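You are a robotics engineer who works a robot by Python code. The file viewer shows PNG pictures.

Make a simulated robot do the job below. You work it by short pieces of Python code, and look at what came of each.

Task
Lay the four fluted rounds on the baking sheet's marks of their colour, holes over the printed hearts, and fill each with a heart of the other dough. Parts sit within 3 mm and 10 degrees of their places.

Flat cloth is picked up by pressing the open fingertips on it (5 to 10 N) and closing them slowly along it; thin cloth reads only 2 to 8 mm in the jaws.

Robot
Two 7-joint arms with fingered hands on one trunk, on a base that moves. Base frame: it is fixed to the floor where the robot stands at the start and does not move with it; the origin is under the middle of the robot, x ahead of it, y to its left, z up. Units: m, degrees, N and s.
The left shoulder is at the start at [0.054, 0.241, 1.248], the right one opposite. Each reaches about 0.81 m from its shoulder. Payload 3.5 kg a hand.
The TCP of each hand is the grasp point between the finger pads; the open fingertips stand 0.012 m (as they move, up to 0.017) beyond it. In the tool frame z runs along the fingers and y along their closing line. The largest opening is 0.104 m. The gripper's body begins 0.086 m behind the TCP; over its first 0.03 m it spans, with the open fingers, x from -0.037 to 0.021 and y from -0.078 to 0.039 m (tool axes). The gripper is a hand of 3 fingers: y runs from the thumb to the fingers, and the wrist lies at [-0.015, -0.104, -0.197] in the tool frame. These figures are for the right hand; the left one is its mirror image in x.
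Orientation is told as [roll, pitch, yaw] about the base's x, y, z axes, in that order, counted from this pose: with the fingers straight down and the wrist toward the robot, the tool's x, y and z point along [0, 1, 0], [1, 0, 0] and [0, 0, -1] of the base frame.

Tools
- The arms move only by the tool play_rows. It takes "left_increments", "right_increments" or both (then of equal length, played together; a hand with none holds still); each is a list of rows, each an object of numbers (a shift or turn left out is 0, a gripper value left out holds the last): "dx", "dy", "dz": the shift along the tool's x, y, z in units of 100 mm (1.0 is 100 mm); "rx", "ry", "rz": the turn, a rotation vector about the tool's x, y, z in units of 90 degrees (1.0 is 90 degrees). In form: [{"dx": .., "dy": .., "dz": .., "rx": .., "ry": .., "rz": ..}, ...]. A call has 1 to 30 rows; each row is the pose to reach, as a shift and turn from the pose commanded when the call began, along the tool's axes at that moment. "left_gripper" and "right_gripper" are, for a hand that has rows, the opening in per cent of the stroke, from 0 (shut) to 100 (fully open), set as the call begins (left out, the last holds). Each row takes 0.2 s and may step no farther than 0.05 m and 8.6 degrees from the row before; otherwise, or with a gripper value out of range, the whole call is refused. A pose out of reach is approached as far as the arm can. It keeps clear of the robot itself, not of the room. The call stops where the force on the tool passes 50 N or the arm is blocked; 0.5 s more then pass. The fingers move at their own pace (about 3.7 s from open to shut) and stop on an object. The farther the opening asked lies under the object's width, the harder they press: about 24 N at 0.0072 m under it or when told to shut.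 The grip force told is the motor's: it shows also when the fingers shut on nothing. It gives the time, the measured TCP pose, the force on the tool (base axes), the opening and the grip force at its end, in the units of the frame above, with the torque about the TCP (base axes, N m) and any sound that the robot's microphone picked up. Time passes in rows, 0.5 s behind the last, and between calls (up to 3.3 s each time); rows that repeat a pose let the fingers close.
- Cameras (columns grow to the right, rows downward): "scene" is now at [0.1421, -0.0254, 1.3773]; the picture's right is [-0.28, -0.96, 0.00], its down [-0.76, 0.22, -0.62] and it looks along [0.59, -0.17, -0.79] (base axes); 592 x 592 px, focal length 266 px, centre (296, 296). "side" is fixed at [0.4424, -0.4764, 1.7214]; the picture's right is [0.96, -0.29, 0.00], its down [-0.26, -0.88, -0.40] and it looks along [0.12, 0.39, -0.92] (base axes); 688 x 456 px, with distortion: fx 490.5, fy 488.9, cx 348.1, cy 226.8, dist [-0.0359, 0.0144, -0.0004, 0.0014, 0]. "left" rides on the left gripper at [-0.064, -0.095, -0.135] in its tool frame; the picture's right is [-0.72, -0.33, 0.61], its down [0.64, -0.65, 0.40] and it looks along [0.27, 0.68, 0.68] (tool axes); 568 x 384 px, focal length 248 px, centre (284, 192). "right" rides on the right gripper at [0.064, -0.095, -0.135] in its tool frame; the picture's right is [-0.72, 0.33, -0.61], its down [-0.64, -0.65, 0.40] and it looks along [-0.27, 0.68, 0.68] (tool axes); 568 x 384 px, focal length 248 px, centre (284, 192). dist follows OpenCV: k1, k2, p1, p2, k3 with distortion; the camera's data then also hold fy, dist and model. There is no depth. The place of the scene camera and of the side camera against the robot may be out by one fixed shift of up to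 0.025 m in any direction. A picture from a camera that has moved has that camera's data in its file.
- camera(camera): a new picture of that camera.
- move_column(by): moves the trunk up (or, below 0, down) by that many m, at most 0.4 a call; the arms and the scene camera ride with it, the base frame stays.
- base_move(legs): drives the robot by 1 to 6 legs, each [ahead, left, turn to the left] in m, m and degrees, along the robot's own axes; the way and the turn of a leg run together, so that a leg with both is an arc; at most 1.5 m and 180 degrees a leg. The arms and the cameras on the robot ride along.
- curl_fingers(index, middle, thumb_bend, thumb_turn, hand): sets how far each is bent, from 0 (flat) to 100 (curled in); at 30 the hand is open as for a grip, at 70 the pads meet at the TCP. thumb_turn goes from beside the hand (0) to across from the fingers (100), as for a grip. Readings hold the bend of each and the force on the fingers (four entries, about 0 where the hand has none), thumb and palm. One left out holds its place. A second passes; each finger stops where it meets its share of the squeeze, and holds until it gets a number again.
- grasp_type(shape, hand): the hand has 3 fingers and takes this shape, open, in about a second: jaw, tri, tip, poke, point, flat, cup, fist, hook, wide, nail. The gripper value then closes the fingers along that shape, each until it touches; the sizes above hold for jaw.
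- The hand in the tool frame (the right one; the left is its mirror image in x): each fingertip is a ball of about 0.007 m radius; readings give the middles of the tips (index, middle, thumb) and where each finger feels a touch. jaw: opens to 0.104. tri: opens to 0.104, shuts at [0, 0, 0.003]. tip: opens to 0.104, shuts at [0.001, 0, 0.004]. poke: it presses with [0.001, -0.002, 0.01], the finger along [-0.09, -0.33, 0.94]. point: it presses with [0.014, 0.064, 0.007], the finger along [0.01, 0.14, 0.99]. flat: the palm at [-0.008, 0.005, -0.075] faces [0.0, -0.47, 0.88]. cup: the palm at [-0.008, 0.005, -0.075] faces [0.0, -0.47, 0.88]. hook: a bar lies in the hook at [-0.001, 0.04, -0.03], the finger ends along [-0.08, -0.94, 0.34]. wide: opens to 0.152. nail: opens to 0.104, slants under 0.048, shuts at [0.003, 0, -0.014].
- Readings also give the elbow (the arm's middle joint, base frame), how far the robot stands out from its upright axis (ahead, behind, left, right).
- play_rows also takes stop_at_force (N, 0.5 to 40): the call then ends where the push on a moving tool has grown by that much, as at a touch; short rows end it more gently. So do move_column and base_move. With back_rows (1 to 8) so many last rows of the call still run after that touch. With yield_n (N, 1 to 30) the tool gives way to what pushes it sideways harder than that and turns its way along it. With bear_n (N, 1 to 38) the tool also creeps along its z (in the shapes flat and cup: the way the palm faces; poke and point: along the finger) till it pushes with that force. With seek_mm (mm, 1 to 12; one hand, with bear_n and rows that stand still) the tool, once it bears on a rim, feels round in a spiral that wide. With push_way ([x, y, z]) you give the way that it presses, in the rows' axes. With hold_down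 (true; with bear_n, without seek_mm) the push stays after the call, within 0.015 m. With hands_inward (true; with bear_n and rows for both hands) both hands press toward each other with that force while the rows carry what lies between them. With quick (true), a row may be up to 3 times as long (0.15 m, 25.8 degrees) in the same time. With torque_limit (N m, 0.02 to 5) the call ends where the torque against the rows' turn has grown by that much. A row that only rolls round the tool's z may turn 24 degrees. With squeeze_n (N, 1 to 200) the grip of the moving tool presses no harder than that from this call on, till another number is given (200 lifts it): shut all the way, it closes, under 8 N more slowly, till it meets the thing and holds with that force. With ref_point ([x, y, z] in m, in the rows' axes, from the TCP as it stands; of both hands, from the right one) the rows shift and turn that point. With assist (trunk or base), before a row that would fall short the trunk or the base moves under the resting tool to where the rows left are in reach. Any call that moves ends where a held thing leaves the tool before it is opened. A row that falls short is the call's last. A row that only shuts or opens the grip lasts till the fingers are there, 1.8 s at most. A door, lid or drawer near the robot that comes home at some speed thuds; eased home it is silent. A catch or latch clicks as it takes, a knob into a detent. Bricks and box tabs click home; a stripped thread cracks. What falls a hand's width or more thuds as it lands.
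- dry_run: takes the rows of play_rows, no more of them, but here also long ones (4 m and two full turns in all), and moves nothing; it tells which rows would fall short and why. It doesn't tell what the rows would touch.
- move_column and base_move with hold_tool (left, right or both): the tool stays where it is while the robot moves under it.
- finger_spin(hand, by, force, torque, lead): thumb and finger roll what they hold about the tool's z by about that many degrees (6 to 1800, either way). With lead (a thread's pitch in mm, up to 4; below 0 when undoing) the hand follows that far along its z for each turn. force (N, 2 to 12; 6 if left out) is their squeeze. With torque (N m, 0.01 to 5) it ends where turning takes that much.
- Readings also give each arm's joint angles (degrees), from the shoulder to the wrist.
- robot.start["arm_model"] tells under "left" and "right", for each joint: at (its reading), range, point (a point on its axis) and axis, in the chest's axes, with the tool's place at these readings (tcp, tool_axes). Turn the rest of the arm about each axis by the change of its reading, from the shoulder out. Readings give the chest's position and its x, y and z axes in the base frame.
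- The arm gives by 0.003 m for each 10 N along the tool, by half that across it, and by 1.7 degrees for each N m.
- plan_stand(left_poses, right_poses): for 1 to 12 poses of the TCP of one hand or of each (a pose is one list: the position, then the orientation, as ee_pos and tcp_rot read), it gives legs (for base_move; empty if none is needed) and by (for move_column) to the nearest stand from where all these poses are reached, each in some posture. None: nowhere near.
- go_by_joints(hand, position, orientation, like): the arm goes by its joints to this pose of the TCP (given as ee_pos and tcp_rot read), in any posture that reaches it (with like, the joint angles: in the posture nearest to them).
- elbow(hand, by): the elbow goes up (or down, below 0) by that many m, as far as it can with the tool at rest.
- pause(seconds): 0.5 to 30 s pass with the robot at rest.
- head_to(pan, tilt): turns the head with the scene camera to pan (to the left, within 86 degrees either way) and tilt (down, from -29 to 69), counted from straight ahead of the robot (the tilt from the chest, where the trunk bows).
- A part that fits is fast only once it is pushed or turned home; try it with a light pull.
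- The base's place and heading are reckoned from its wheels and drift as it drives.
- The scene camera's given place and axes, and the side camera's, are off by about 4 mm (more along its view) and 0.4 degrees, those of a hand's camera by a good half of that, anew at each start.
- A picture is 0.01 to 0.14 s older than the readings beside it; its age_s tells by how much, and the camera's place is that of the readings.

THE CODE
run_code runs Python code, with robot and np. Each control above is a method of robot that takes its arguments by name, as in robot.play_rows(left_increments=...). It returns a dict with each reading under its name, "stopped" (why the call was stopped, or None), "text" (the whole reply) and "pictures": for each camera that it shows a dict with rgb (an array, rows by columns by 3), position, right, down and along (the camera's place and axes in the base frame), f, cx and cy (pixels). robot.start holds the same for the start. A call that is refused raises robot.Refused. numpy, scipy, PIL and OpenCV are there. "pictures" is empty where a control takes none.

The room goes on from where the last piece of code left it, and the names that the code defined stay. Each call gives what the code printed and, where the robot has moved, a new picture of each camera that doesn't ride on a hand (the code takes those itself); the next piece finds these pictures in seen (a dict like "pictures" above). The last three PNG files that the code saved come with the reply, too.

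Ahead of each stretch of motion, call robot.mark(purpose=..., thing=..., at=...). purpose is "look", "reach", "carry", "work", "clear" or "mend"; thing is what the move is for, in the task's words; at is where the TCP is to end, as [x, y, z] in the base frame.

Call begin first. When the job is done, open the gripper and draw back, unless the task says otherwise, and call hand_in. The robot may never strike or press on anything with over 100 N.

Request:
begin()

```text
The code runs in /workdir/runs/start0.
time_s: 0.0
left_ee_pos: [0.5121, 0.0375, 1.1644]
left_tcp_rot: [-0.1, 0.1, 0.0]
left_ft_force: [0.4, -0.3, -0.9]
left_ft_torque: [0.04, 0.03, 0.01]
left_gripper_width: 0.1039
left_grasp_force: 0.2
left_shape: jaw
left_bend: [30.0, 30.0, 30.0, 97.0]
left_finger forces: [0.0, 0.0, 0.0, 0.1, 0.0, 0.0]
left_fingertips: [[-0.0058, 0.0579, 0.0035], [0.0113, 0.0588, 0.0047], [-0.0003, -0.0589, 0.0023]]
left_joint angles: [82.1, 10.1, -51.2, 100.3, 40.0, -115.2, 60.3]
left_elbow: [0.3507, 0.2715, 1.1968]
right_ee_pos: [0.3679, -0.325, 1.0045]
right_tcp_rot: [0.0, 0.1, 0.1]
right_ft_force: [0.0, 0.5, 0.1]
right_ft_torque: [0.0, -0.02, 0.03]
right_gripper_width: 0.1037
right_grasp_force: 0.1
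right_shape: jaw
right_bend: [30.0, 30.0, 30.0, 97.0]
right_finger forces: [0.1, 0.0, 0.0, 0.0, 0.0, 0.1]
right_fingertips: [[0.0058, 0.058, 0.0035], [-0.0106, 0.0595, 0.0038], [0.0, -0.0589, 0.0021]]
right_joint angles: [0.5, 50.7, 11.0, 143.8, 44.1, -93.4, 33.6]
right_elbow: [0.0674, -0.4792, 1.0619]
trunk travel left (down, up): [-0.344, 0.41]
robot x, y, heading: [-0.0031, -0.0019, -0.1]
stands out: [0.588, 0.24, 0.335, 0.555]
chest position: [0.0335, 0.0007, 1.2503]
chest axes: [[0.9955, 0.0, -0.0951], [0.0, 1.0, 0.0], [0.0951, 0.0, 0.9955]]
head pan, tilt: [-16.1, 51.8]
at 0 s; pictures: scene, side
```

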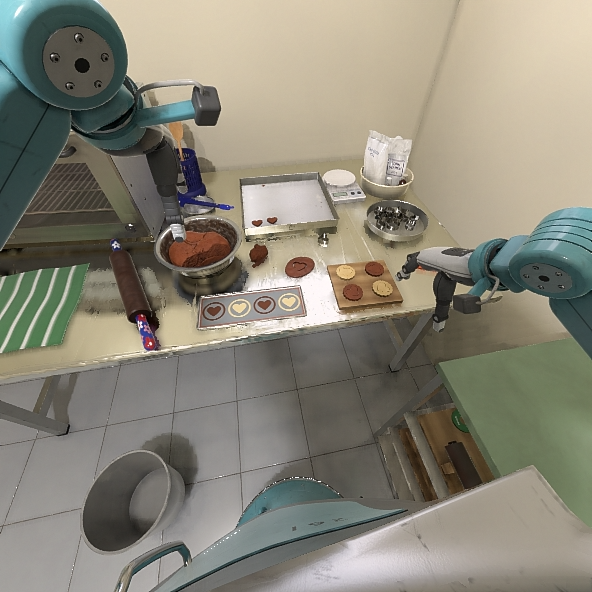

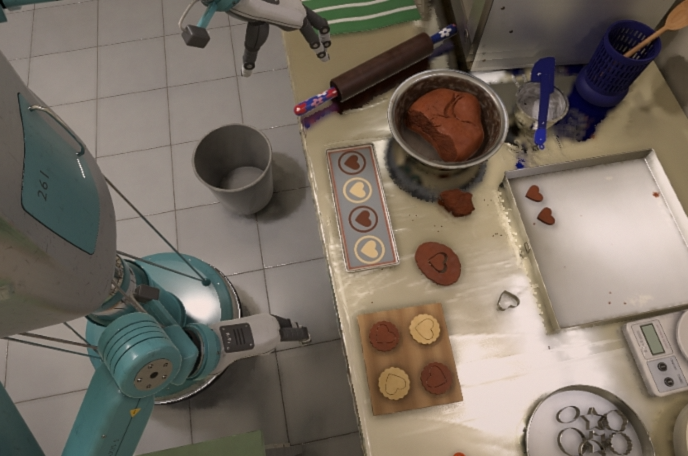

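```python
from PIL import Image
import cv2
S=robot.start
print(S.keys())
for k,p in S['pictures'].items():
    print(k,{a:b for a,b in p.items() if a!='rgb'})
def crop(p,box,s,name):
    im=Image.fromarray(p['rgb'] if isinstance(p,dict) else p).crop(box)
    im=im.resize((int(im.width*s),int(im.height*s)),Image.BICUBIC); im.save(name)
crop(S['pictures']['side'],(340,290,480,430),7,'a.png')
crop(S['pictures']['side'],(310,130,480,300),6,'b.png')
crop(S['pictures']['scene'],(180,200,420,350),5,'c.png')
print(S['arm_model'])
```

```text
dict_keys(['stopped', 'text', 'time_s', 'left_ee_pos', 'left_tcp_rot', 'left_ft_force', 'left_ft_torque', 'left_gripper_width', 'left_grasp_force', 'left_shape', 'left_bend', 'left_finger forces', 'left_fingertips', 'left_joint angles', 'left_elbow', 'right_ee_pos', 'right_tcp_rot', 'right_ft_force', 'right_ft_torque', 'right_gripper_width', 'right_grasp_force', 'right_shape', 'right_bend', 'right_finger forces', 'right_fingertips', 'right_joint angles', 'right_elbow', 'trunk travel left (down, up)', 'robot x, y, heading', 'stands out', 'chest position', 'chest axes', 'head pan, tilt', 'pictures', 'arm_model'])
scene {'position': array([ 0.1421, -0.0254,  1.3773]), 'right': array([-0.2767, -0.961 ,  0.    ]), 'down': array([-0.7551,  0.2174, -0.6186]), 'along': array([ 0.5944, -0.1711, -0.7857]), 'f': 265.6, 'cx': 296.0, 'cy': 296.0, 'age_s': 0.136}
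right {'position': array([ 0.2736, -0.2591,  1.1393]), 'right': array([ 0.3267, -0.7197,  0.6126]), 'down': array([-0.6543, -0.6399, -0.4029]), 'along': array([ 0.682 , -0.2692, -0.68  ]), 'f': 247.6, 'cx': 284.0, 'cy': 192.0, 'age_s': 0.105}
left {'position': array([ 0.4175, -0.0275,  1.2975]), 'right': array([-0.327 , -0.7193, -0.6129]), 'down': array([-0.6519,  0.6413, -0.4049]), 'along': array([ 0.6842,  0.267 , -0.6786]), 'f': 247.6, 'cx': 284.0, 'cy': 192.0, 'age_s': 0.106}
side {'position': array([ 0.4424, -0.4764,  1.7214]), 'right': array([ 0.9579, -0.2872,  0.    ]), 'down': array([-0.263 , -0.8771, -0.4019]), 'along': array([ 0.1154,  0.385 , -0.9157]), 'f': 490.5, 'cx': 348.1, 'cy': 226.8, 'fy': 488.9, 'dist': array([-0.0359,  0.0144, -0.0004,  0.0014,  0.    ]), 'model': 'radial', 'age_s': 0.113}
{'left': {'at': [82.05, 10.06, -51.23, 100.3, 39.95, -115.17, 60.34], 'range': [[-66.0, 170.0], [-23.0, 147.0], [-147.0, 147.0], [2.0, 144.0], [-164.0, 164.0], [-115.0, 115.0], [-172.0, 172.0]], 'point': [[0.02, 0.1735, 0.0], [0.02, 0.2405, 0.0], [0.1082, 0.2563, -0.0123], [0.3205, 0.2711, -0.0238], [0.3531, 0.2021, 0.0303], [0.3613, 0.0532, 0.147], [0.3984, 0.0532, 0.1064]], 'axis': [[0.0, -1.0, 0.0], [0.1382, 0.0, 0.9904], [-0.9752, -0.1746, 0.1361], [0.0005, -0.6166, -0.7873], [-0.0435, 0.7865, -0.616], [-0.6411, -0.4949, -0.5866], [-0.675, -0.0002, 0.7379]], 'slides': [False, False, False, False, False, False, False], 'tcp': [0.484, 0.0381, -0.0395], 'tool_axes': [[-0.0001, 1.0, 0.0001], [0.9955, 0.0001, 0.095], [0.095, 0.0001, -0.9955]]}, 'right': {'at': [0.53, 50.72, 11.04, 143.81, 44.06, -93.37, 33.62], 'range': [[-66.0, 170.0], [-23.0, 147.0], [-147.0, 147.0], [2.0, 144.0], [-164.0, 164.0], [-115.0, 115.0], [-172.0, 172.0]], 'point': [[0.02, -0.1735, 0.0], [0.02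, -0.2405, 0.0], [0.0205, -0.3106, -0.0573], [0.0499, -0.4775, -0.1864], [0.1239, -0.4441, -0.1397], [0.2325, -0.3394, -0.0254], [0.2696, -0.3394, -0.0661]], 'axis': [[0.0, -1.0, 0.0], [-1.0, 0.0, -0.0092], [0.0058, -0.774, -0.6331], [-0.1985, -0.6214, 0.7579], [0.574, 0.5531, 0.6038], [0.4099, -0.8324, 0.373], [0.674, 0.0009, -0.7388]], 'slides': [False, False, False, False, False, False, False], 'tcp': [0.355, -0.3241, -0.212], 'tool_axes': [[-0.001, 1.0, 0.0003], [0.9956, 0.001, 0.0937], [0.0937, 0.0004, -0.9956]]}}
at 0 s; pictures: a.png, b.png, c.png
```

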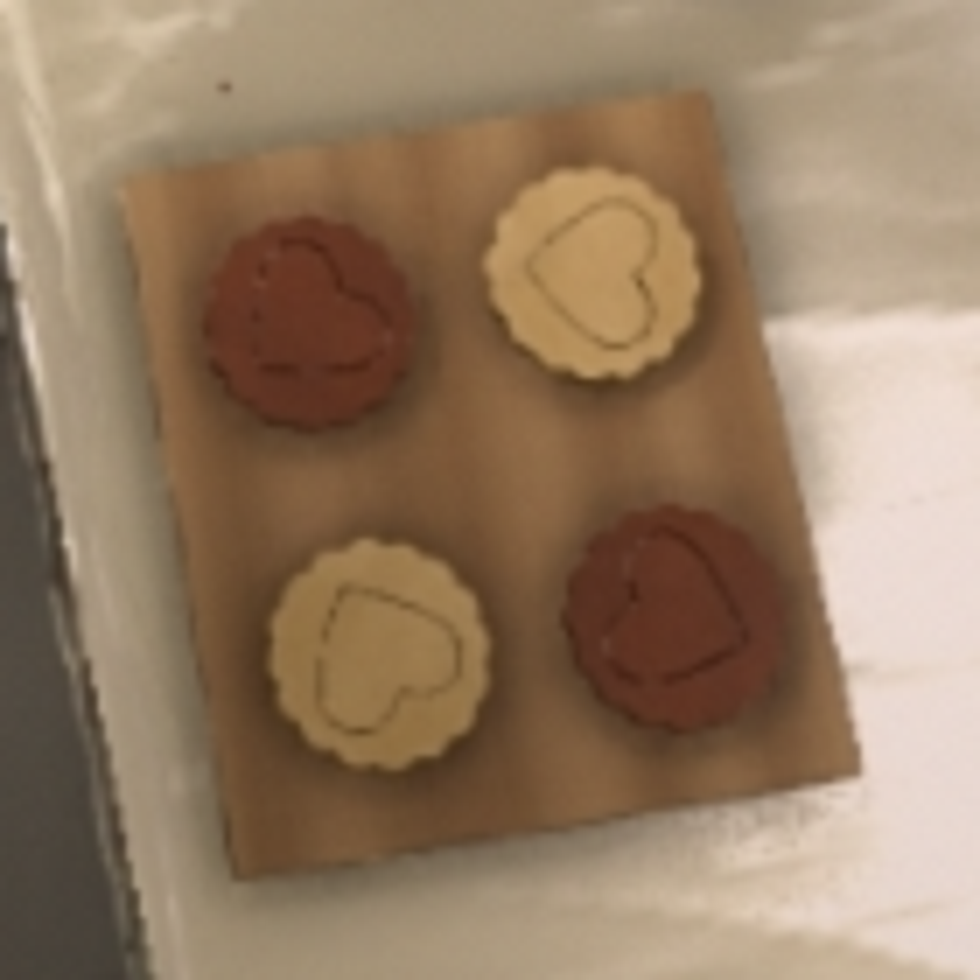

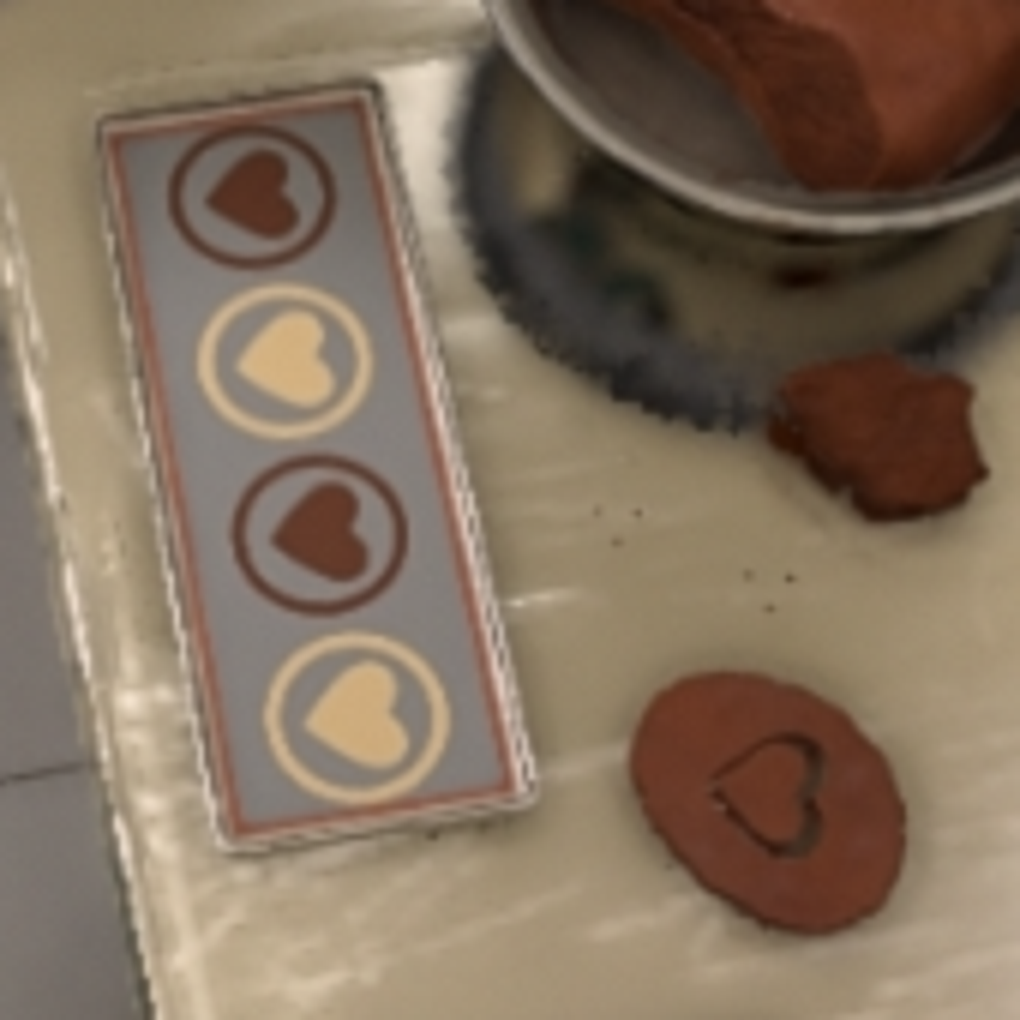

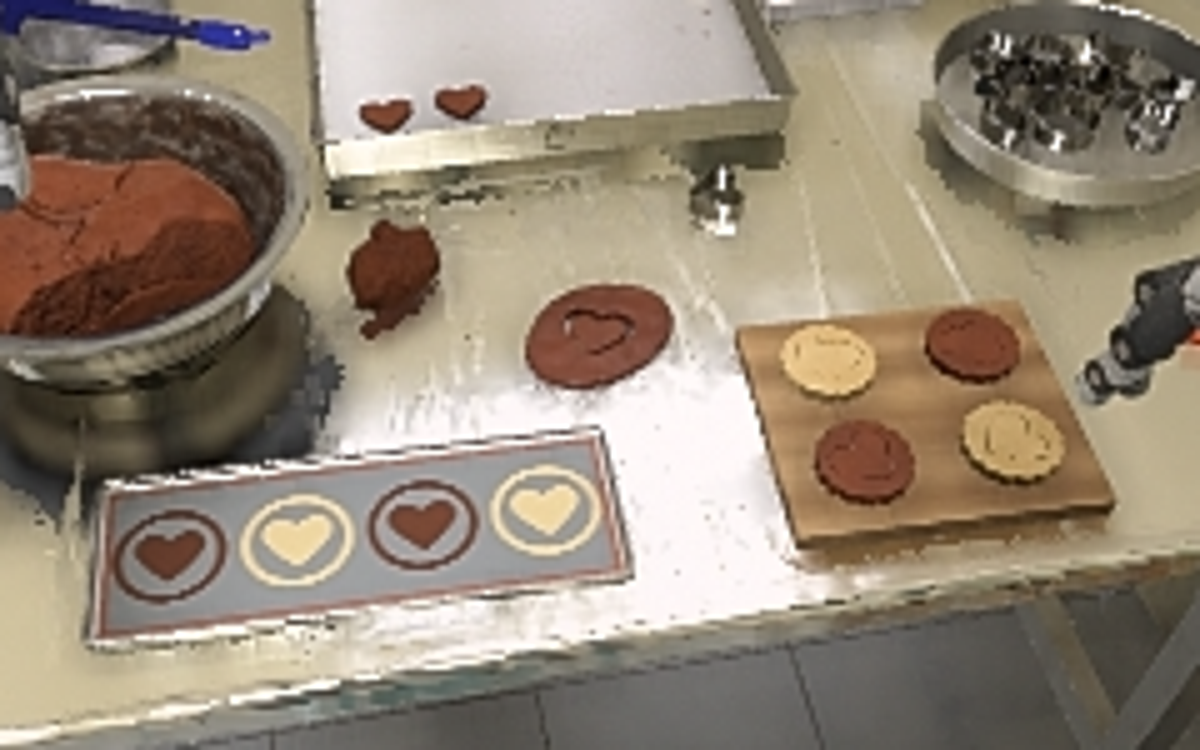

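```python
P=S['pictures']
crop(P['right'],(0,0,568,384),2,'a.png')
crop(P['left'],(0,0,568,384),2,'b.png')
def ray(p,u,v):
    fx=p['f']; fy=p.get('fy',fx)
    if 'dist' in p:
        K=np.array([[fx,0,p['cx']],[0,fy,p['cy']],[0,0,1]])
        x,y=cv2.undistortPoints(np.array([[[u,v]]],float),K,np.array(p['dist']))[0,0]
    else: x,y=(u-p['cx'])/fx,(v-p['cy'])/fy
    d=np.array(p['right'])*x+np.array(p['down'])*y+np.array(p['along'])
    return np.array(p['position']),d/np.linalg.norm(d)
def onz(p,u,v,z):
    o,d=ray(p,u,v); return o+d*(z-o[2])/d[2]
def tri(*rs):
    A=np.zeros((3,3));b=np.zeros(3)
    for o,d in rs:
        M=np.eye(3)-np.outer(d,d);A+=M;b+=M@o
    x=np.linalg.solve(A,b)
    return x,[np.linalg.norm(np.cross(x-o,d)) for o,d in rs]
def proj(p,X):
    X=np.atleast_2d(X)-np.array(p['position'])
    z=X@np.array(p['along']);x=X@np.array(p['right'])/z;y=X@np.array(p['down'])/z
    if 'dist' in p:
        k1,k2,p1,p2,k3=p['dist'];r2=x*x+y*y;k=1+k1*r2+k2*r2*r2+k3*r2**3
        x,y=x*k+2*p1*x*y+p2*(r2+2*x*x),y*k+p1*(r2+2*y*y)+2*p2*x*y
    return np.stack([p['cx']+p['f']*x,p['cy']+p.get('fy',p['f'])*y],-1)
np.set_printoptions(precision=4,suppress=True,linewidth=160)
pairs={'D1':((340+310/7,290+322/7),(180+864/5,200+458/5)),
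'L1':((340+594/7,290+272/7),(180+828/5,200+360/5)),
'L2':((340+380/7,290+654/7),(180+1012/5,200+440/5)),
'D2':((340+674/7,290+616/7),(180+972/5,200+343/5)),
'm1':((310+252/6,130+196/6),(180+170/5,200+556/5)),
'm2':((310+285/6,130+361/6),(180+297/5,200+540/5)),
'm3':((310+321/6,130+535/6),(180+424/5,200+524/5)),
'm4':((310+357/6,130+718/6),(180+546/5,200+510/5))}
for k,(a,b) in pairs.items():
    print(k,tri(ray(P['side'],*a),ray(P['scene'],*b)))
```

```text
D1 (array([ 0.5625, -0.3188,  0.7805]), [np.float64(0.0013406932960432828), np.float64(0.0013406932960431553)])
L1 (array([ 0.6411, -0.3286,  0.7804]), [np.float64(0.0007562588465354773), np.float64(0.0007562588465355033)])
L2 (array([ 0.5522, -0.4077,  0.7797]), [np.float64(0.0006816539357450622), np.float64(0.0006816539357452389)])
D2 (array([ 0.63  , -0.4208,  0.7799]), [np.float64(0.000968762059807182), np.float64(0.0009687620598070876)])
m1 (array([0.6178, 0.0773, 0.7629]), [np.float64(0.0007482500709202436), np.float64(0.0007482500709202679)])
m2 (array([0.6092, 0.0067, 0.7623]), [np.float64(0.001029059093382815), np.float64(0.0010290590933828103)])
m3 (array([ 0.6006, -0.0648,  0.7623]), [np.float64(0.0007193174220200903), np.float64(0.0007193174220200375)])
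m4 (array([ 0.5919, -0.1351,  0.7609]), [np.float64(0.000816891074983497), np.float64(0.0008168910749834318)])
at 0 s; pictures: a.png, b.png
```

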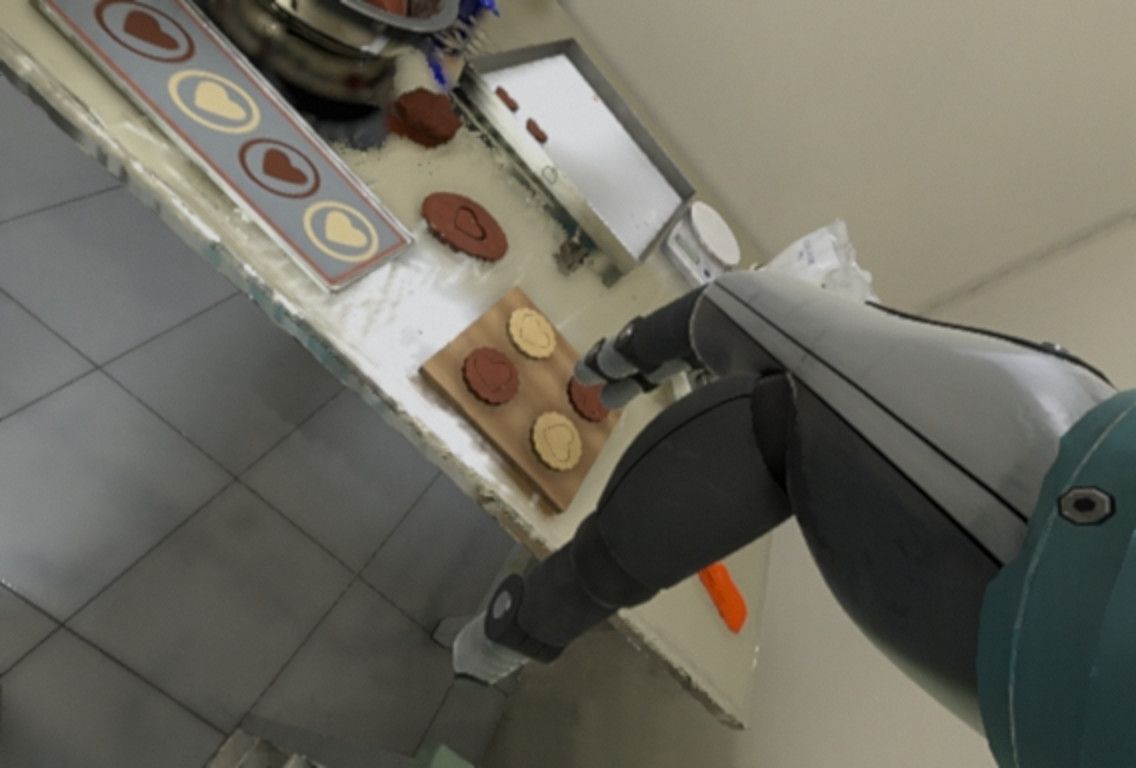

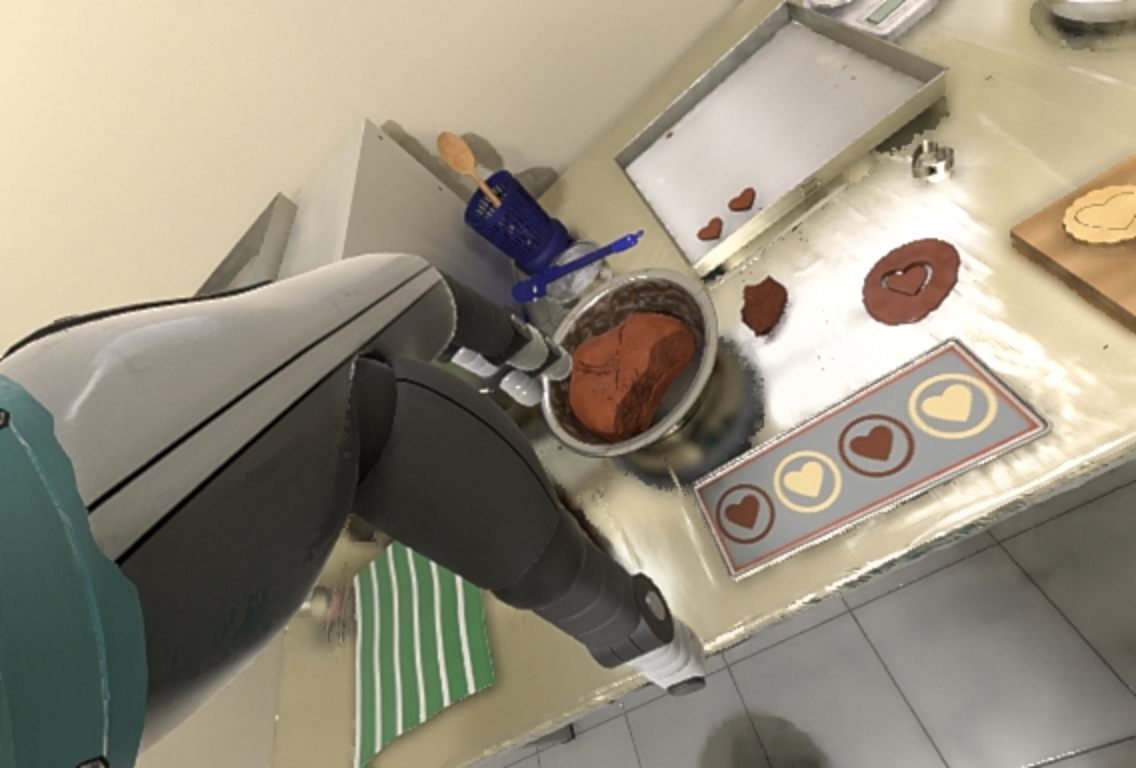

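```python
hp={'m1':((146/2,29/2),(745/2,513/2)),'m2':((213/2,101/2),(807/2,481/2)),'m3':((279/2,168/2),(876/2,445/2)),'m4':((340/2,231/2),(953/2,405/2)),'L1':((532/2,332/2),(1110/2,212/2))}
for k,(a,b) in hp.items():
    print(k,tri(ray(P['right'],*a),ray(P['left'],*b)))
for k,a in {'D1':(491,374),'L1':(532,332),'L2':(557,440)}.items():
    print(k,[onz(P['right'],a[0]/2,a[1]/2,z) for z in (0.76,0.77,0.78,0.79)])
def ortho(p,x0,x1,y0,y1,z,res=0.0005,interp=cv2.INTER_CUBIC):
    # picture: up = +x, left = +y
    xs=np.arange(x1,x0,-res);ys=np.arange(y1,y0,-res)
    X,Y=np.meshgrid(xs,ys,indexing='ij')
    uv=proj(p,np.stack([X.ravel(),Y.ravel(),np.full(X.size,z)],-1)).reshape(*X.shape,2).astype(np.float32)-0.5
    return cv2.remap(p['rgb'],uv[...,0],uv[...,1],interp)
ims=[ortho(P[c],0.48,0.72,-0.5,0.15,0.765) for c in ('side','scene','right','left')]
Image.fromarray(np.vstack(ims)).save('a.png')
```

```text
m1 (array([0.6265, 0.0656, 0.77  ]), [np.float64(1.5344077253330307e-05), np.float64(1.5344077253282257e-05)])
m2 (array([ 0.6169, -0.0042,  0.7688]), [np.float64(0.000800642311425153), np.float64(0.0008006423114252053)])
m3 (array([ 0.6073, -0.0752,  0.7699]), [np.float64(0.0007700534023016555), np.float64(0.0007700534023018661)])
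m4 (array([ 0.5971, -0.1456,  0.7713]), [np.float64(0.0011997225438337626), np.float64(0.0011997225438338378)])
L1 (array([ 0.6482, -0.3374,  0.7899]), [np.float64(0.0020498770806286265), np.float64(0.0020498770806285406)])
D1 [array([ 0.5922, -0.3305,  0.76  ]), array([ 0.5838, -0.3286,  0.77  ]), array([ 0.5754, -0.3267,  0.78  ]), array([ 0.567 , -0.3248,  0.79  ])]
L1 [array([ 0.6778, -0.3423,  0.76  ]), array([ 0.6671, -0.3401,  0.77  ]), array([ 0.6565, -0.3379,  0.78  ]), array([ 0.6458, -0.3357,  0.79  ])]
L2 [array([ 0.5819, -0.4262,  0.76  ]), array([ 0.5737, -0.4218,  0.77  ]), array([ 0.5656, -0.4174,  0.78  ]), array([ 0.5575, -0.413 ,  0.79  ])]
at 0 s; pictures: a.png
```

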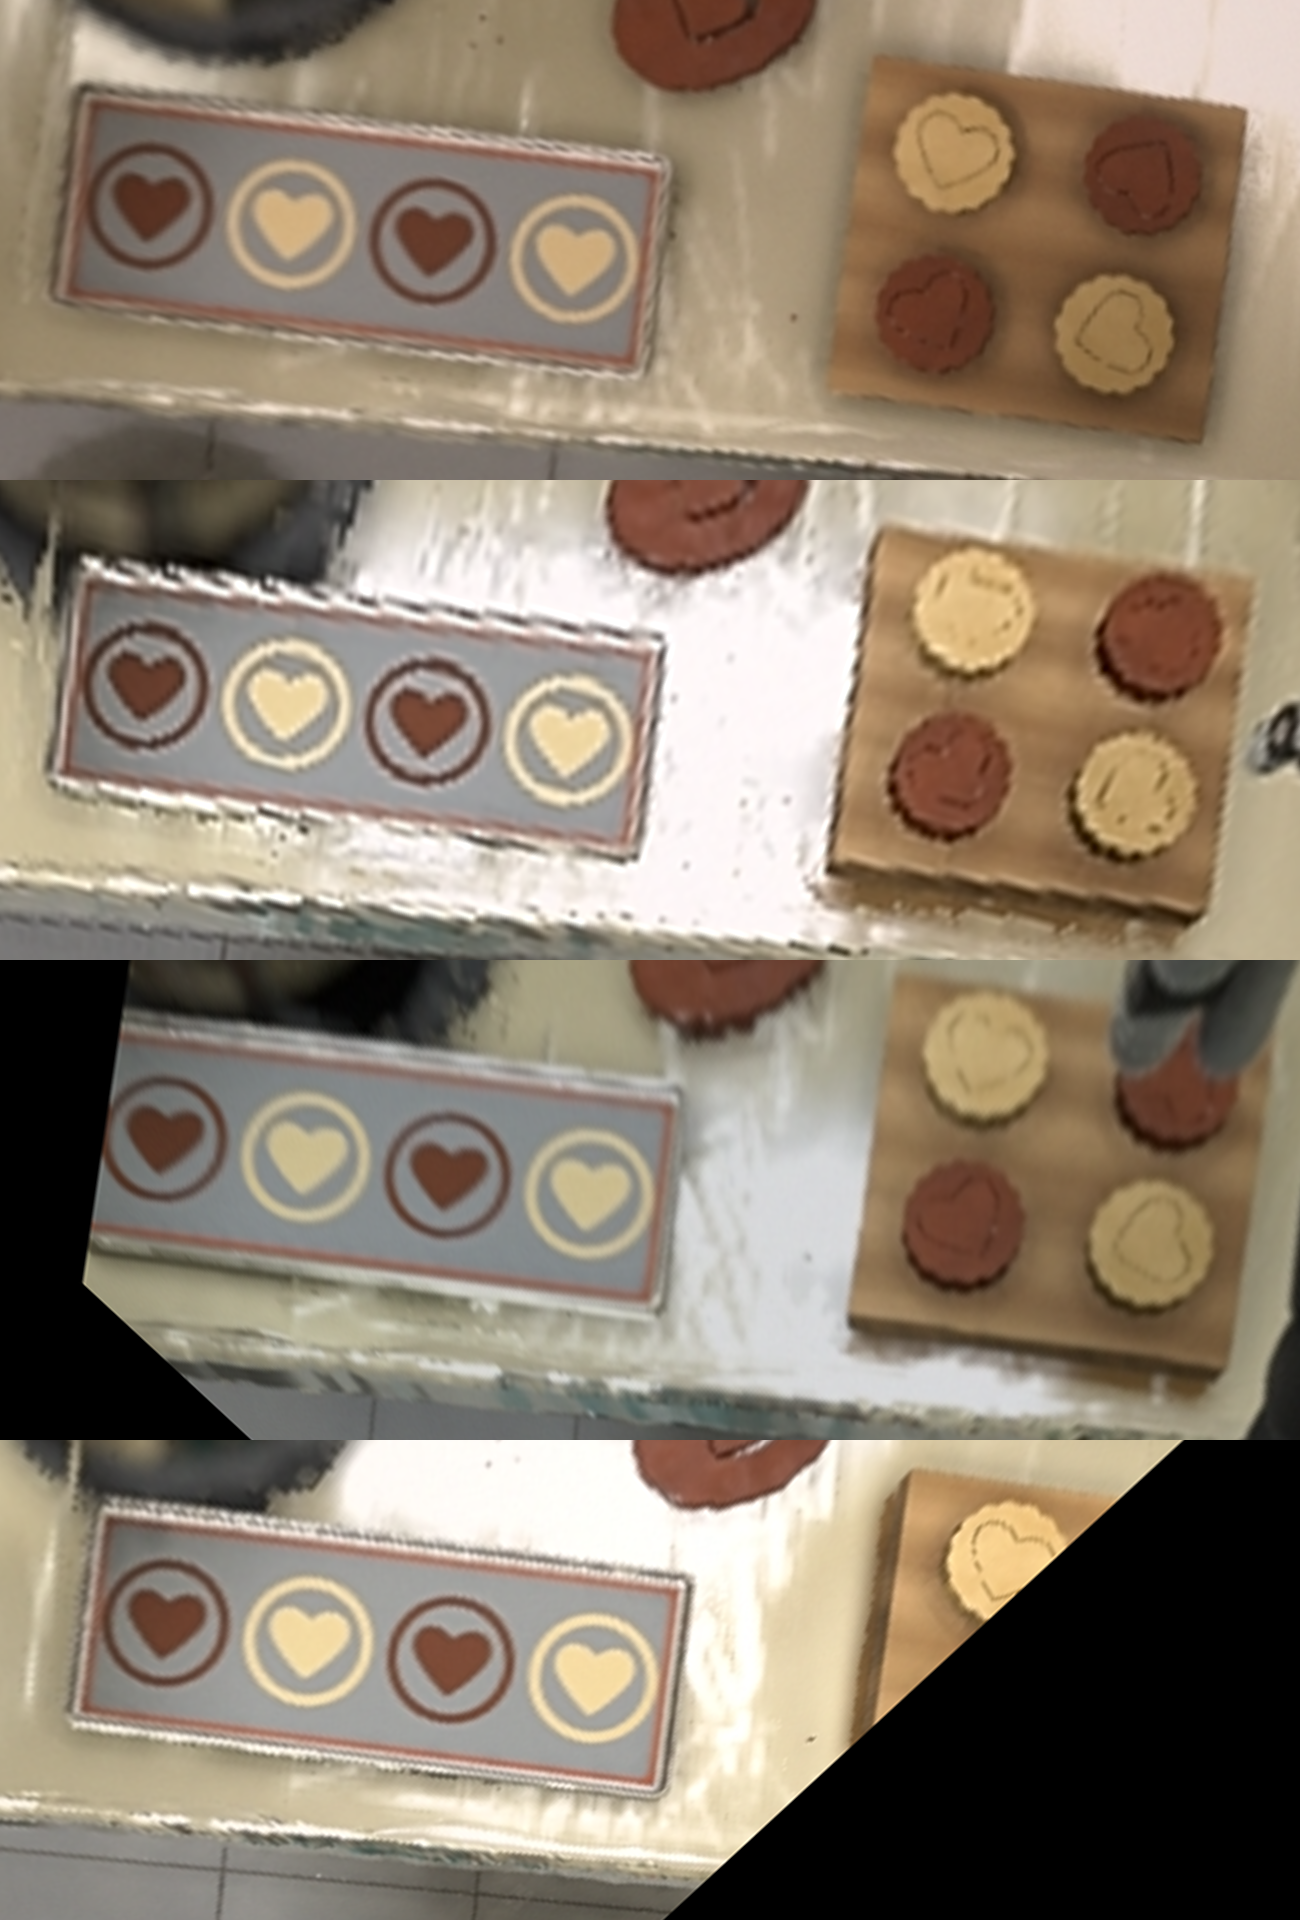

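```python
def cam(c,n=1):
    ps=[robot.camera(camera=c) for _ in range(n)]
    ps=[r['pictures'][c] for r in ps]
    p=dict(ps[-1]); p['fl']=np.mean([q['rgb'].astype(np.float32) for q in ps],0); p['rgb']=p['fl'].round().astype(np.uint8)
    return p
r=robot.camera(camera='side'); print(r['text'])
A0={c:cam(c,6) for c in ('side','scene','right','left')}
im=ortho(A0['side'],0.505,0.69,-0.47,-0.275,0.780,res=0.0002)
im=np.clip((im/255.)**0.8*300,0,255).astype(np.uint8)
Image.fromarray(im).save('a.png')
im=ortho(A0['side'],0.54,0.67,-0.18,0.12,0.762,res=0.0002)
Image.fromarray(im).save('b.png')
im=ortho(A0['right'],0.505,0.69,-0.47,-0.275,0.789,res=0.0002)
Image.fromarray(im).save('c.png')
```

```text
taken
at 0 s; pictures: a.png, b.png, c.png
```

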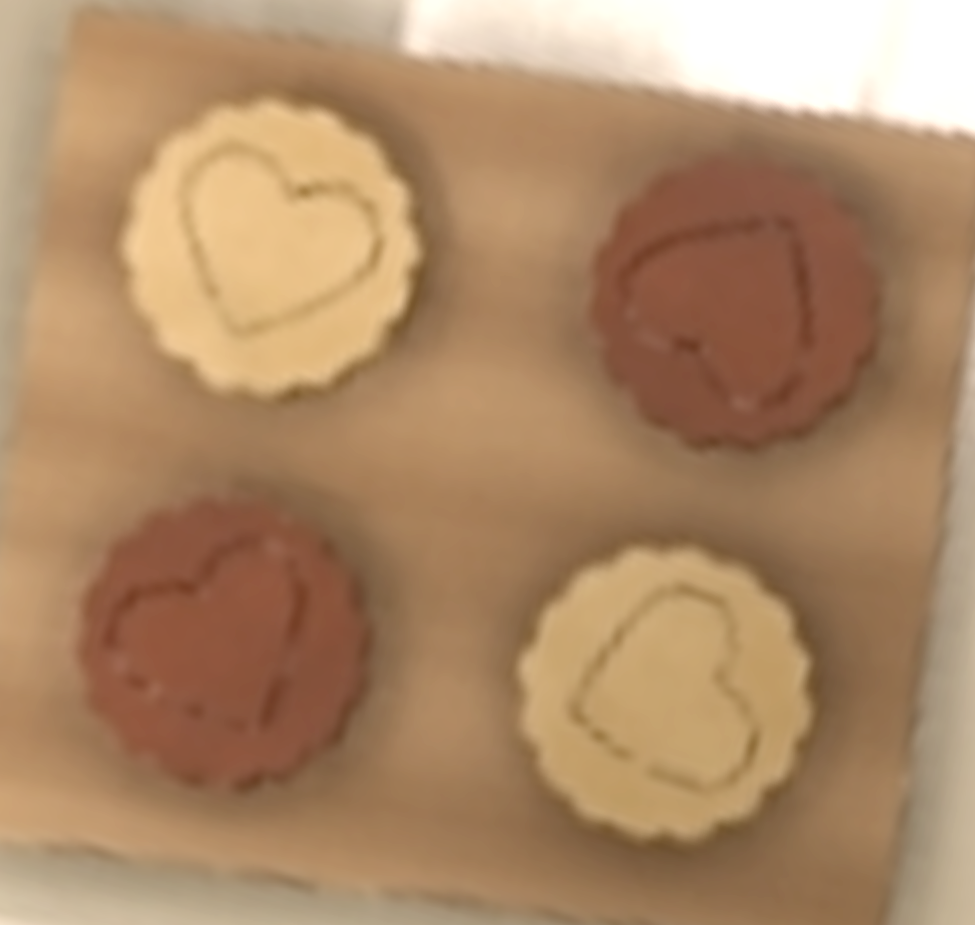

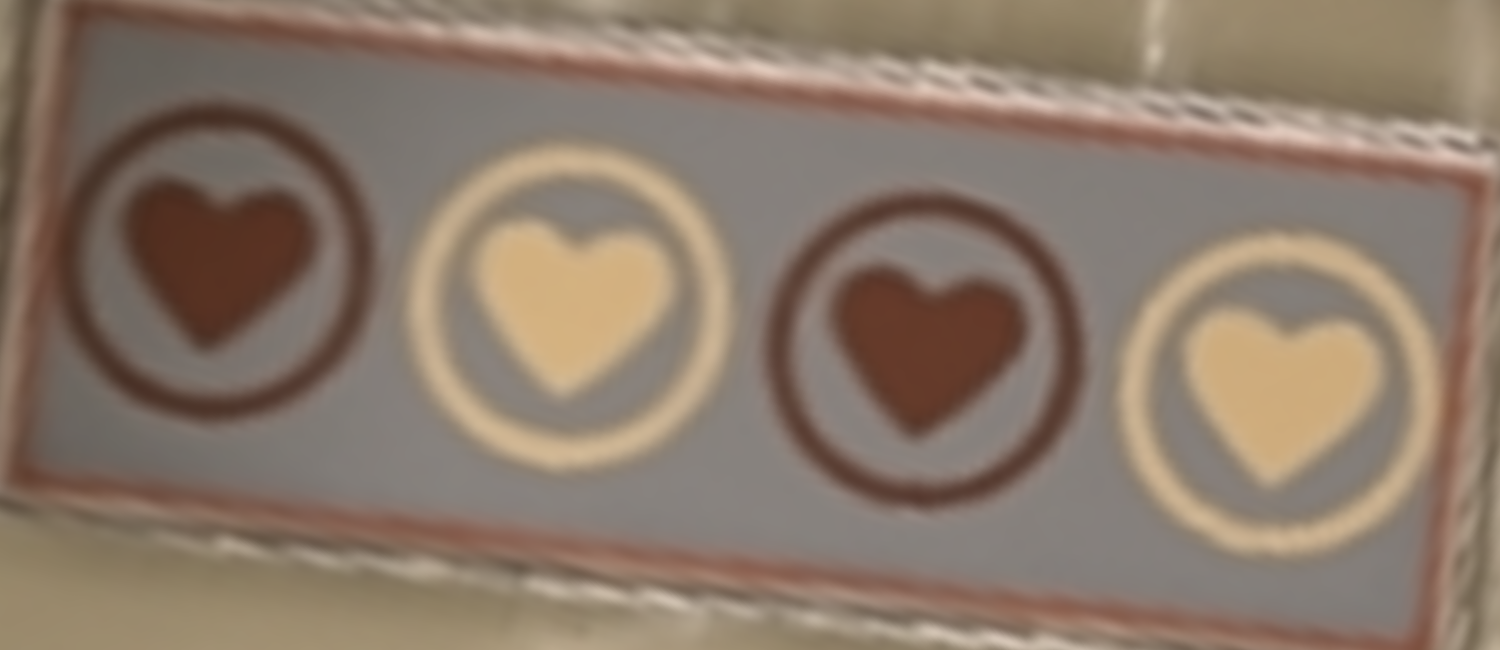

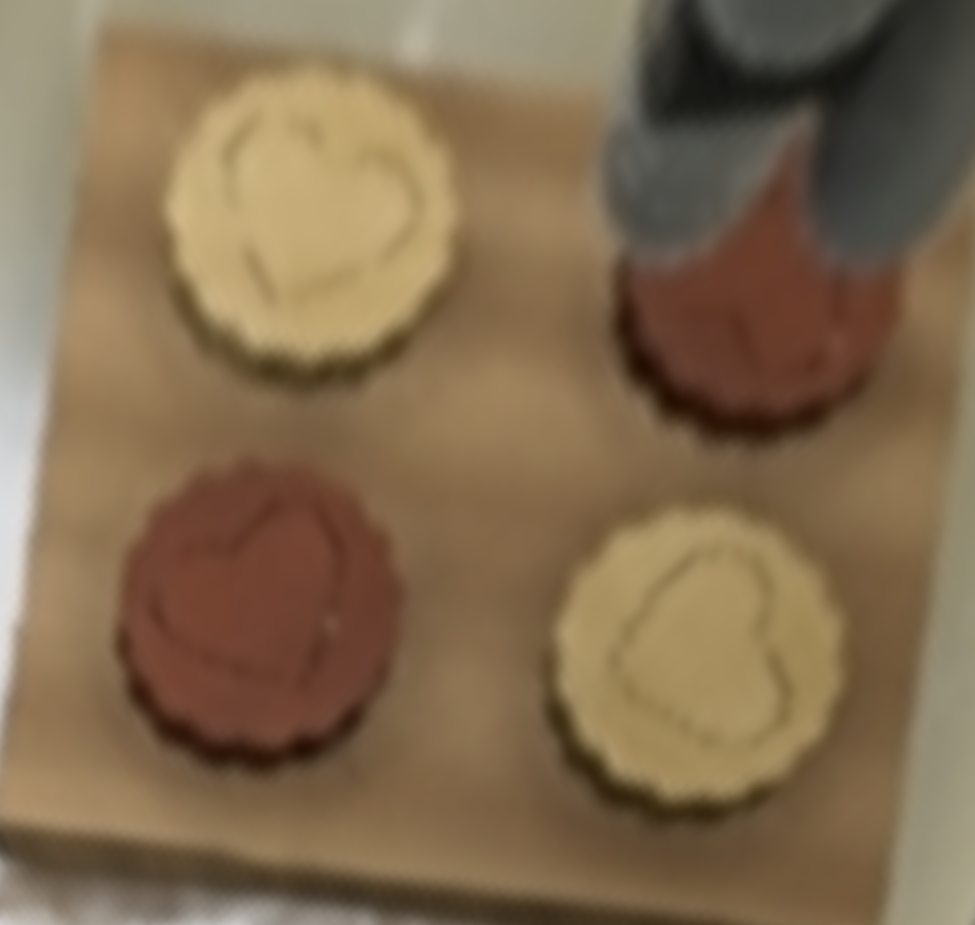

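```python
def cr(p,box,s):
    im=Image.fromarray(p['rgb']).crop(box); return np.array(im.resize((int(im.width*s),int(im.height*s)),Image.BICUBIC))
a=cr(A0['right'],(200,270,300,360),6);b=cr(A0['right'],(270,140,370,230),6)
c=cr(A0['left'],(280,270,380,360),6);d=cr(A0['left'],(205,130,305,220),6)
Image.fromarray(np.vstack([np.hstack([a,b]),np.hstack([c,d])])).save('a.png')
a=cr(A0['scene'],(385,235,495,345),5);b=cr(A0['scene'],(130,140,240,250),5)
c=cr(A0['side'],(230,0,340,110),5);d=cr(A0['side'],(215,280,325,390),5)
Image.fromarray(np.vstack([np.hstack([a,b]),np.hstack([c,d])])).save('b.png')
from scipy.optimize import least_squares
OFF=np.array([0.007,-0.010,0.008])
pts={'side':[(389,115),(448,70),(509,120),(450,169)],'left':[(542/2,390/2),(650/2,270/2),(716/2,335/2),(605/2,457/2)],'scene':[(154,250),(240,235),(195,274),(205,216)]}
def f(x):
    r=[]
    for c,l in pts.items():
        o=OFF if c!='left' else 0*OFF
        for u,v in l:
            X=onz(A0[c],u,v,x[2]-o[2])+o; r.append(np.hypot(*(X[:2]-x[:2]))-x[3])
    return r
s=least_squares(f,[0.77,0.06,0.87,0.11]);print('bowl',s.x,s.fun)
```

```text
bowl [0.8505 0.0765 0.8404 0.132 ] [ 0.0006  0.0017 -0.0008  0.0001 -0.0048  0.0029 -0.0009 -0.0033  0.0011 -0.0046  0.0052  0.0028]
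at 0 s; pictures: a.png, b.png
```

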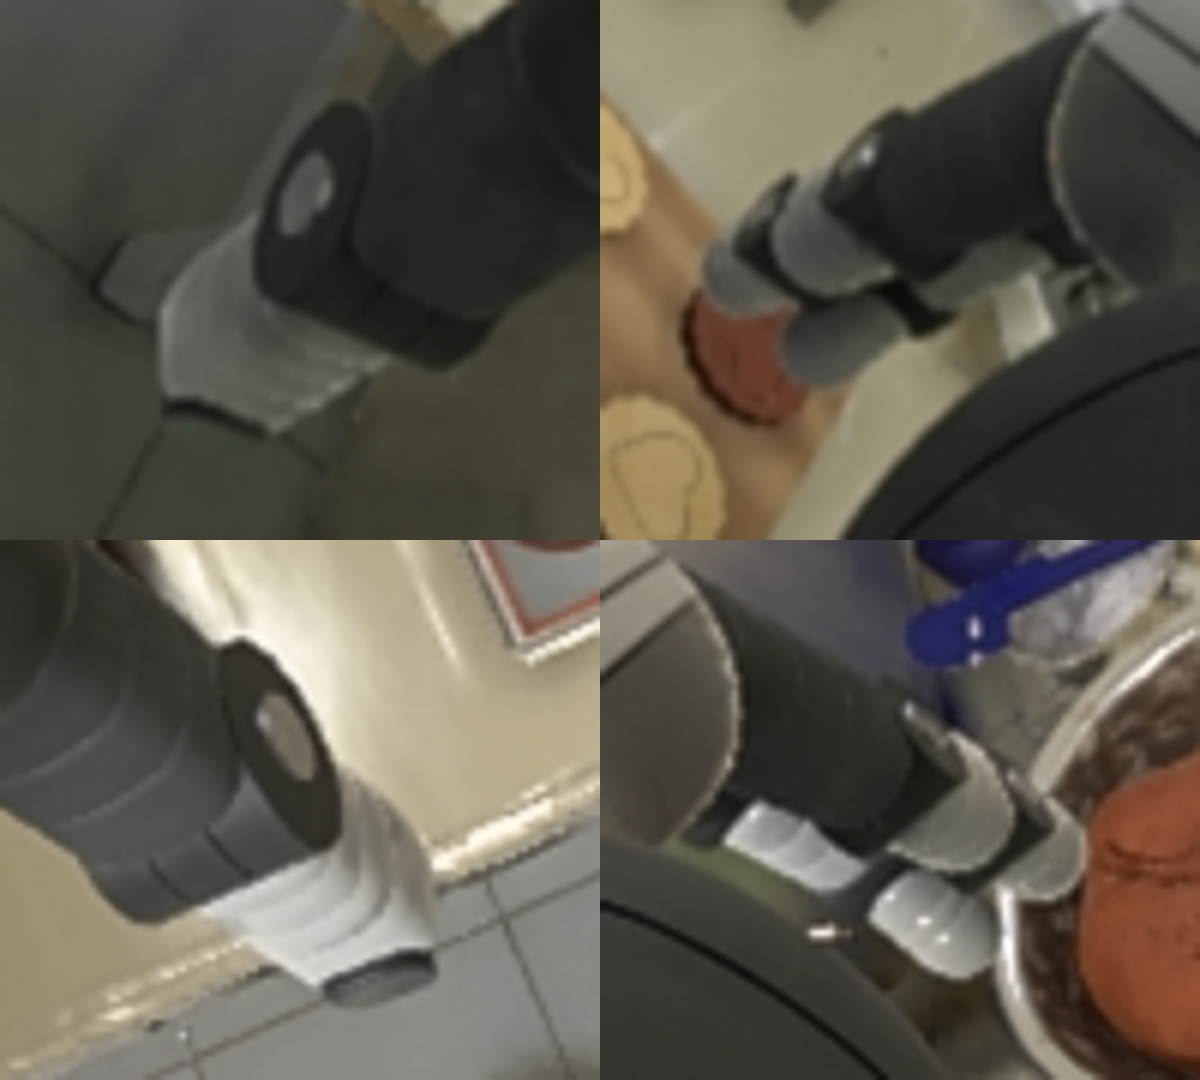

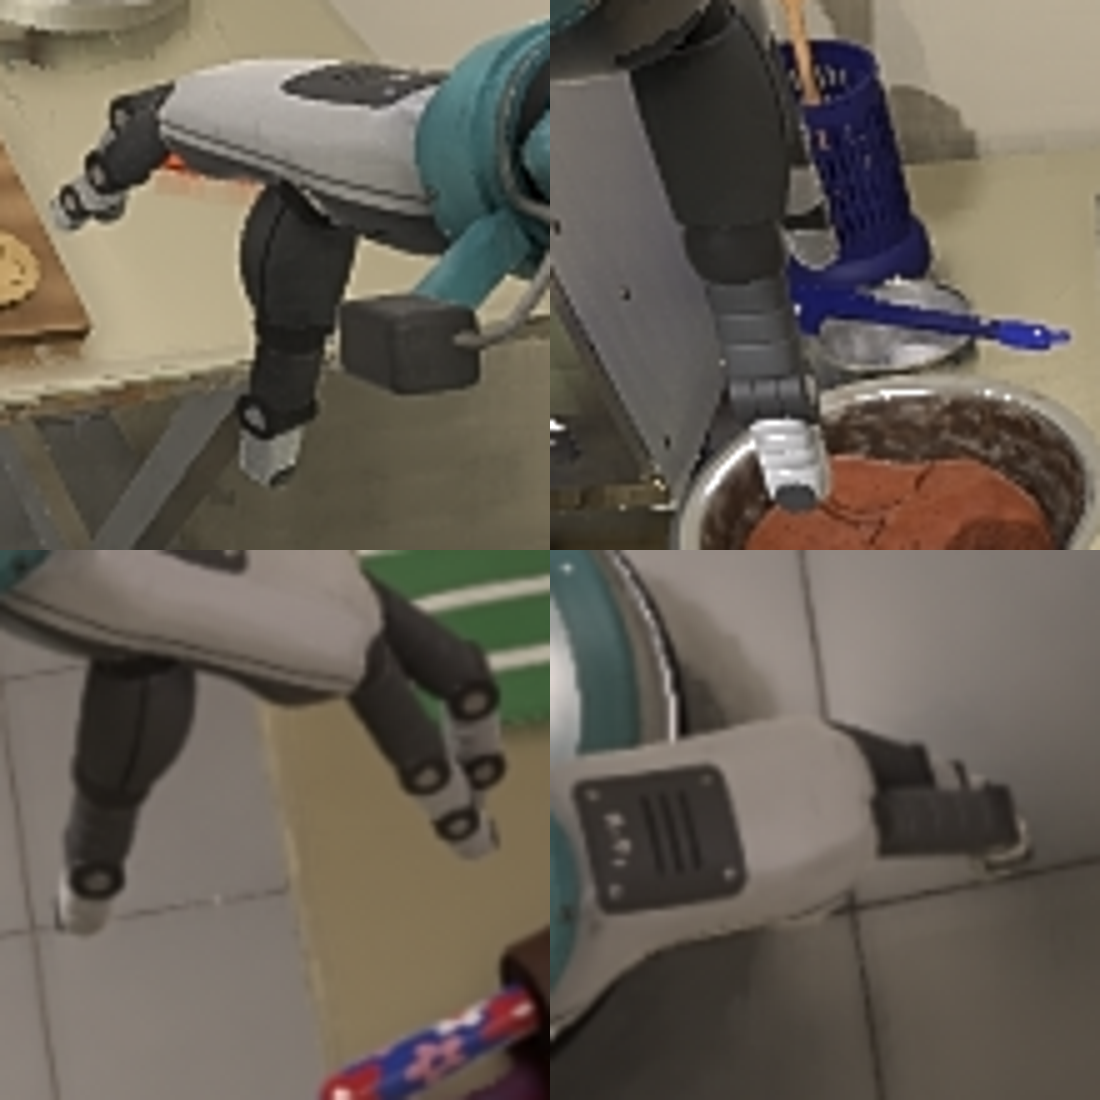

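```python
from scipy.spatial.transform import Rotation as Rot
R0=np.array([[0,1,0],[1,0,0],[0,0,-1.]]).T
def Rof(rpy): return Rot.from_euler('xyz',rpy,degrees=True).as_matrix()@R0
G={'D1':(0.569,-0.328),'L1':(0.648,-0.338),'L2':(0.559,-0.417),'D2':(0.637,-0.430),'m1':(0.6255,0.066),'m2':(0.6165,-0.004),'m3':(0.6075,-0.075),'m4':(0.598,-0.1455)}
poses=[[*G['D2'],0.79,0,0,110],[*G['m3'],0.78,0,0,-40],[*G['D1'],0.79,0,0,35],[*G['m1'],0.78,0,0,3],[*G['L2'],0.79,0,0,-40],[*G['m4'],0.78,0,0,-60],[*G['m2'],0.78,0,0,30],[*G['L1'],0.79,0,0,0],[*G['D2'],0.85,0,0,110],[*G['m1'],0.78,0,0,45]]
r=robot.plan_stand(right_poses=poses);print(r['text'])
poses2=poses+[[*G['D2'],0.79,0,0,143]]
r=robot.plan_stand(right_poses=poses2);print(r['text'])
poses2=poses+[[*G['m4'],0.78,0,0,-97]]
r=robot.plan_stand(right_poses=poses2);print(r['text'])
```

```text
legs: [[0.3, -0.075, 0.0], [0.0, 0.0, 15.0]]
by: 0.0
legs: [[0.3, -0.075, 0.0], [0.0, 0.0, 15.0]]
by: 0.0
legs: [[0.3, -0.075, 0.0], [0.0, 0.0, 15.0]]
by: 0.0
at 0 s; pictures: scene, side
```

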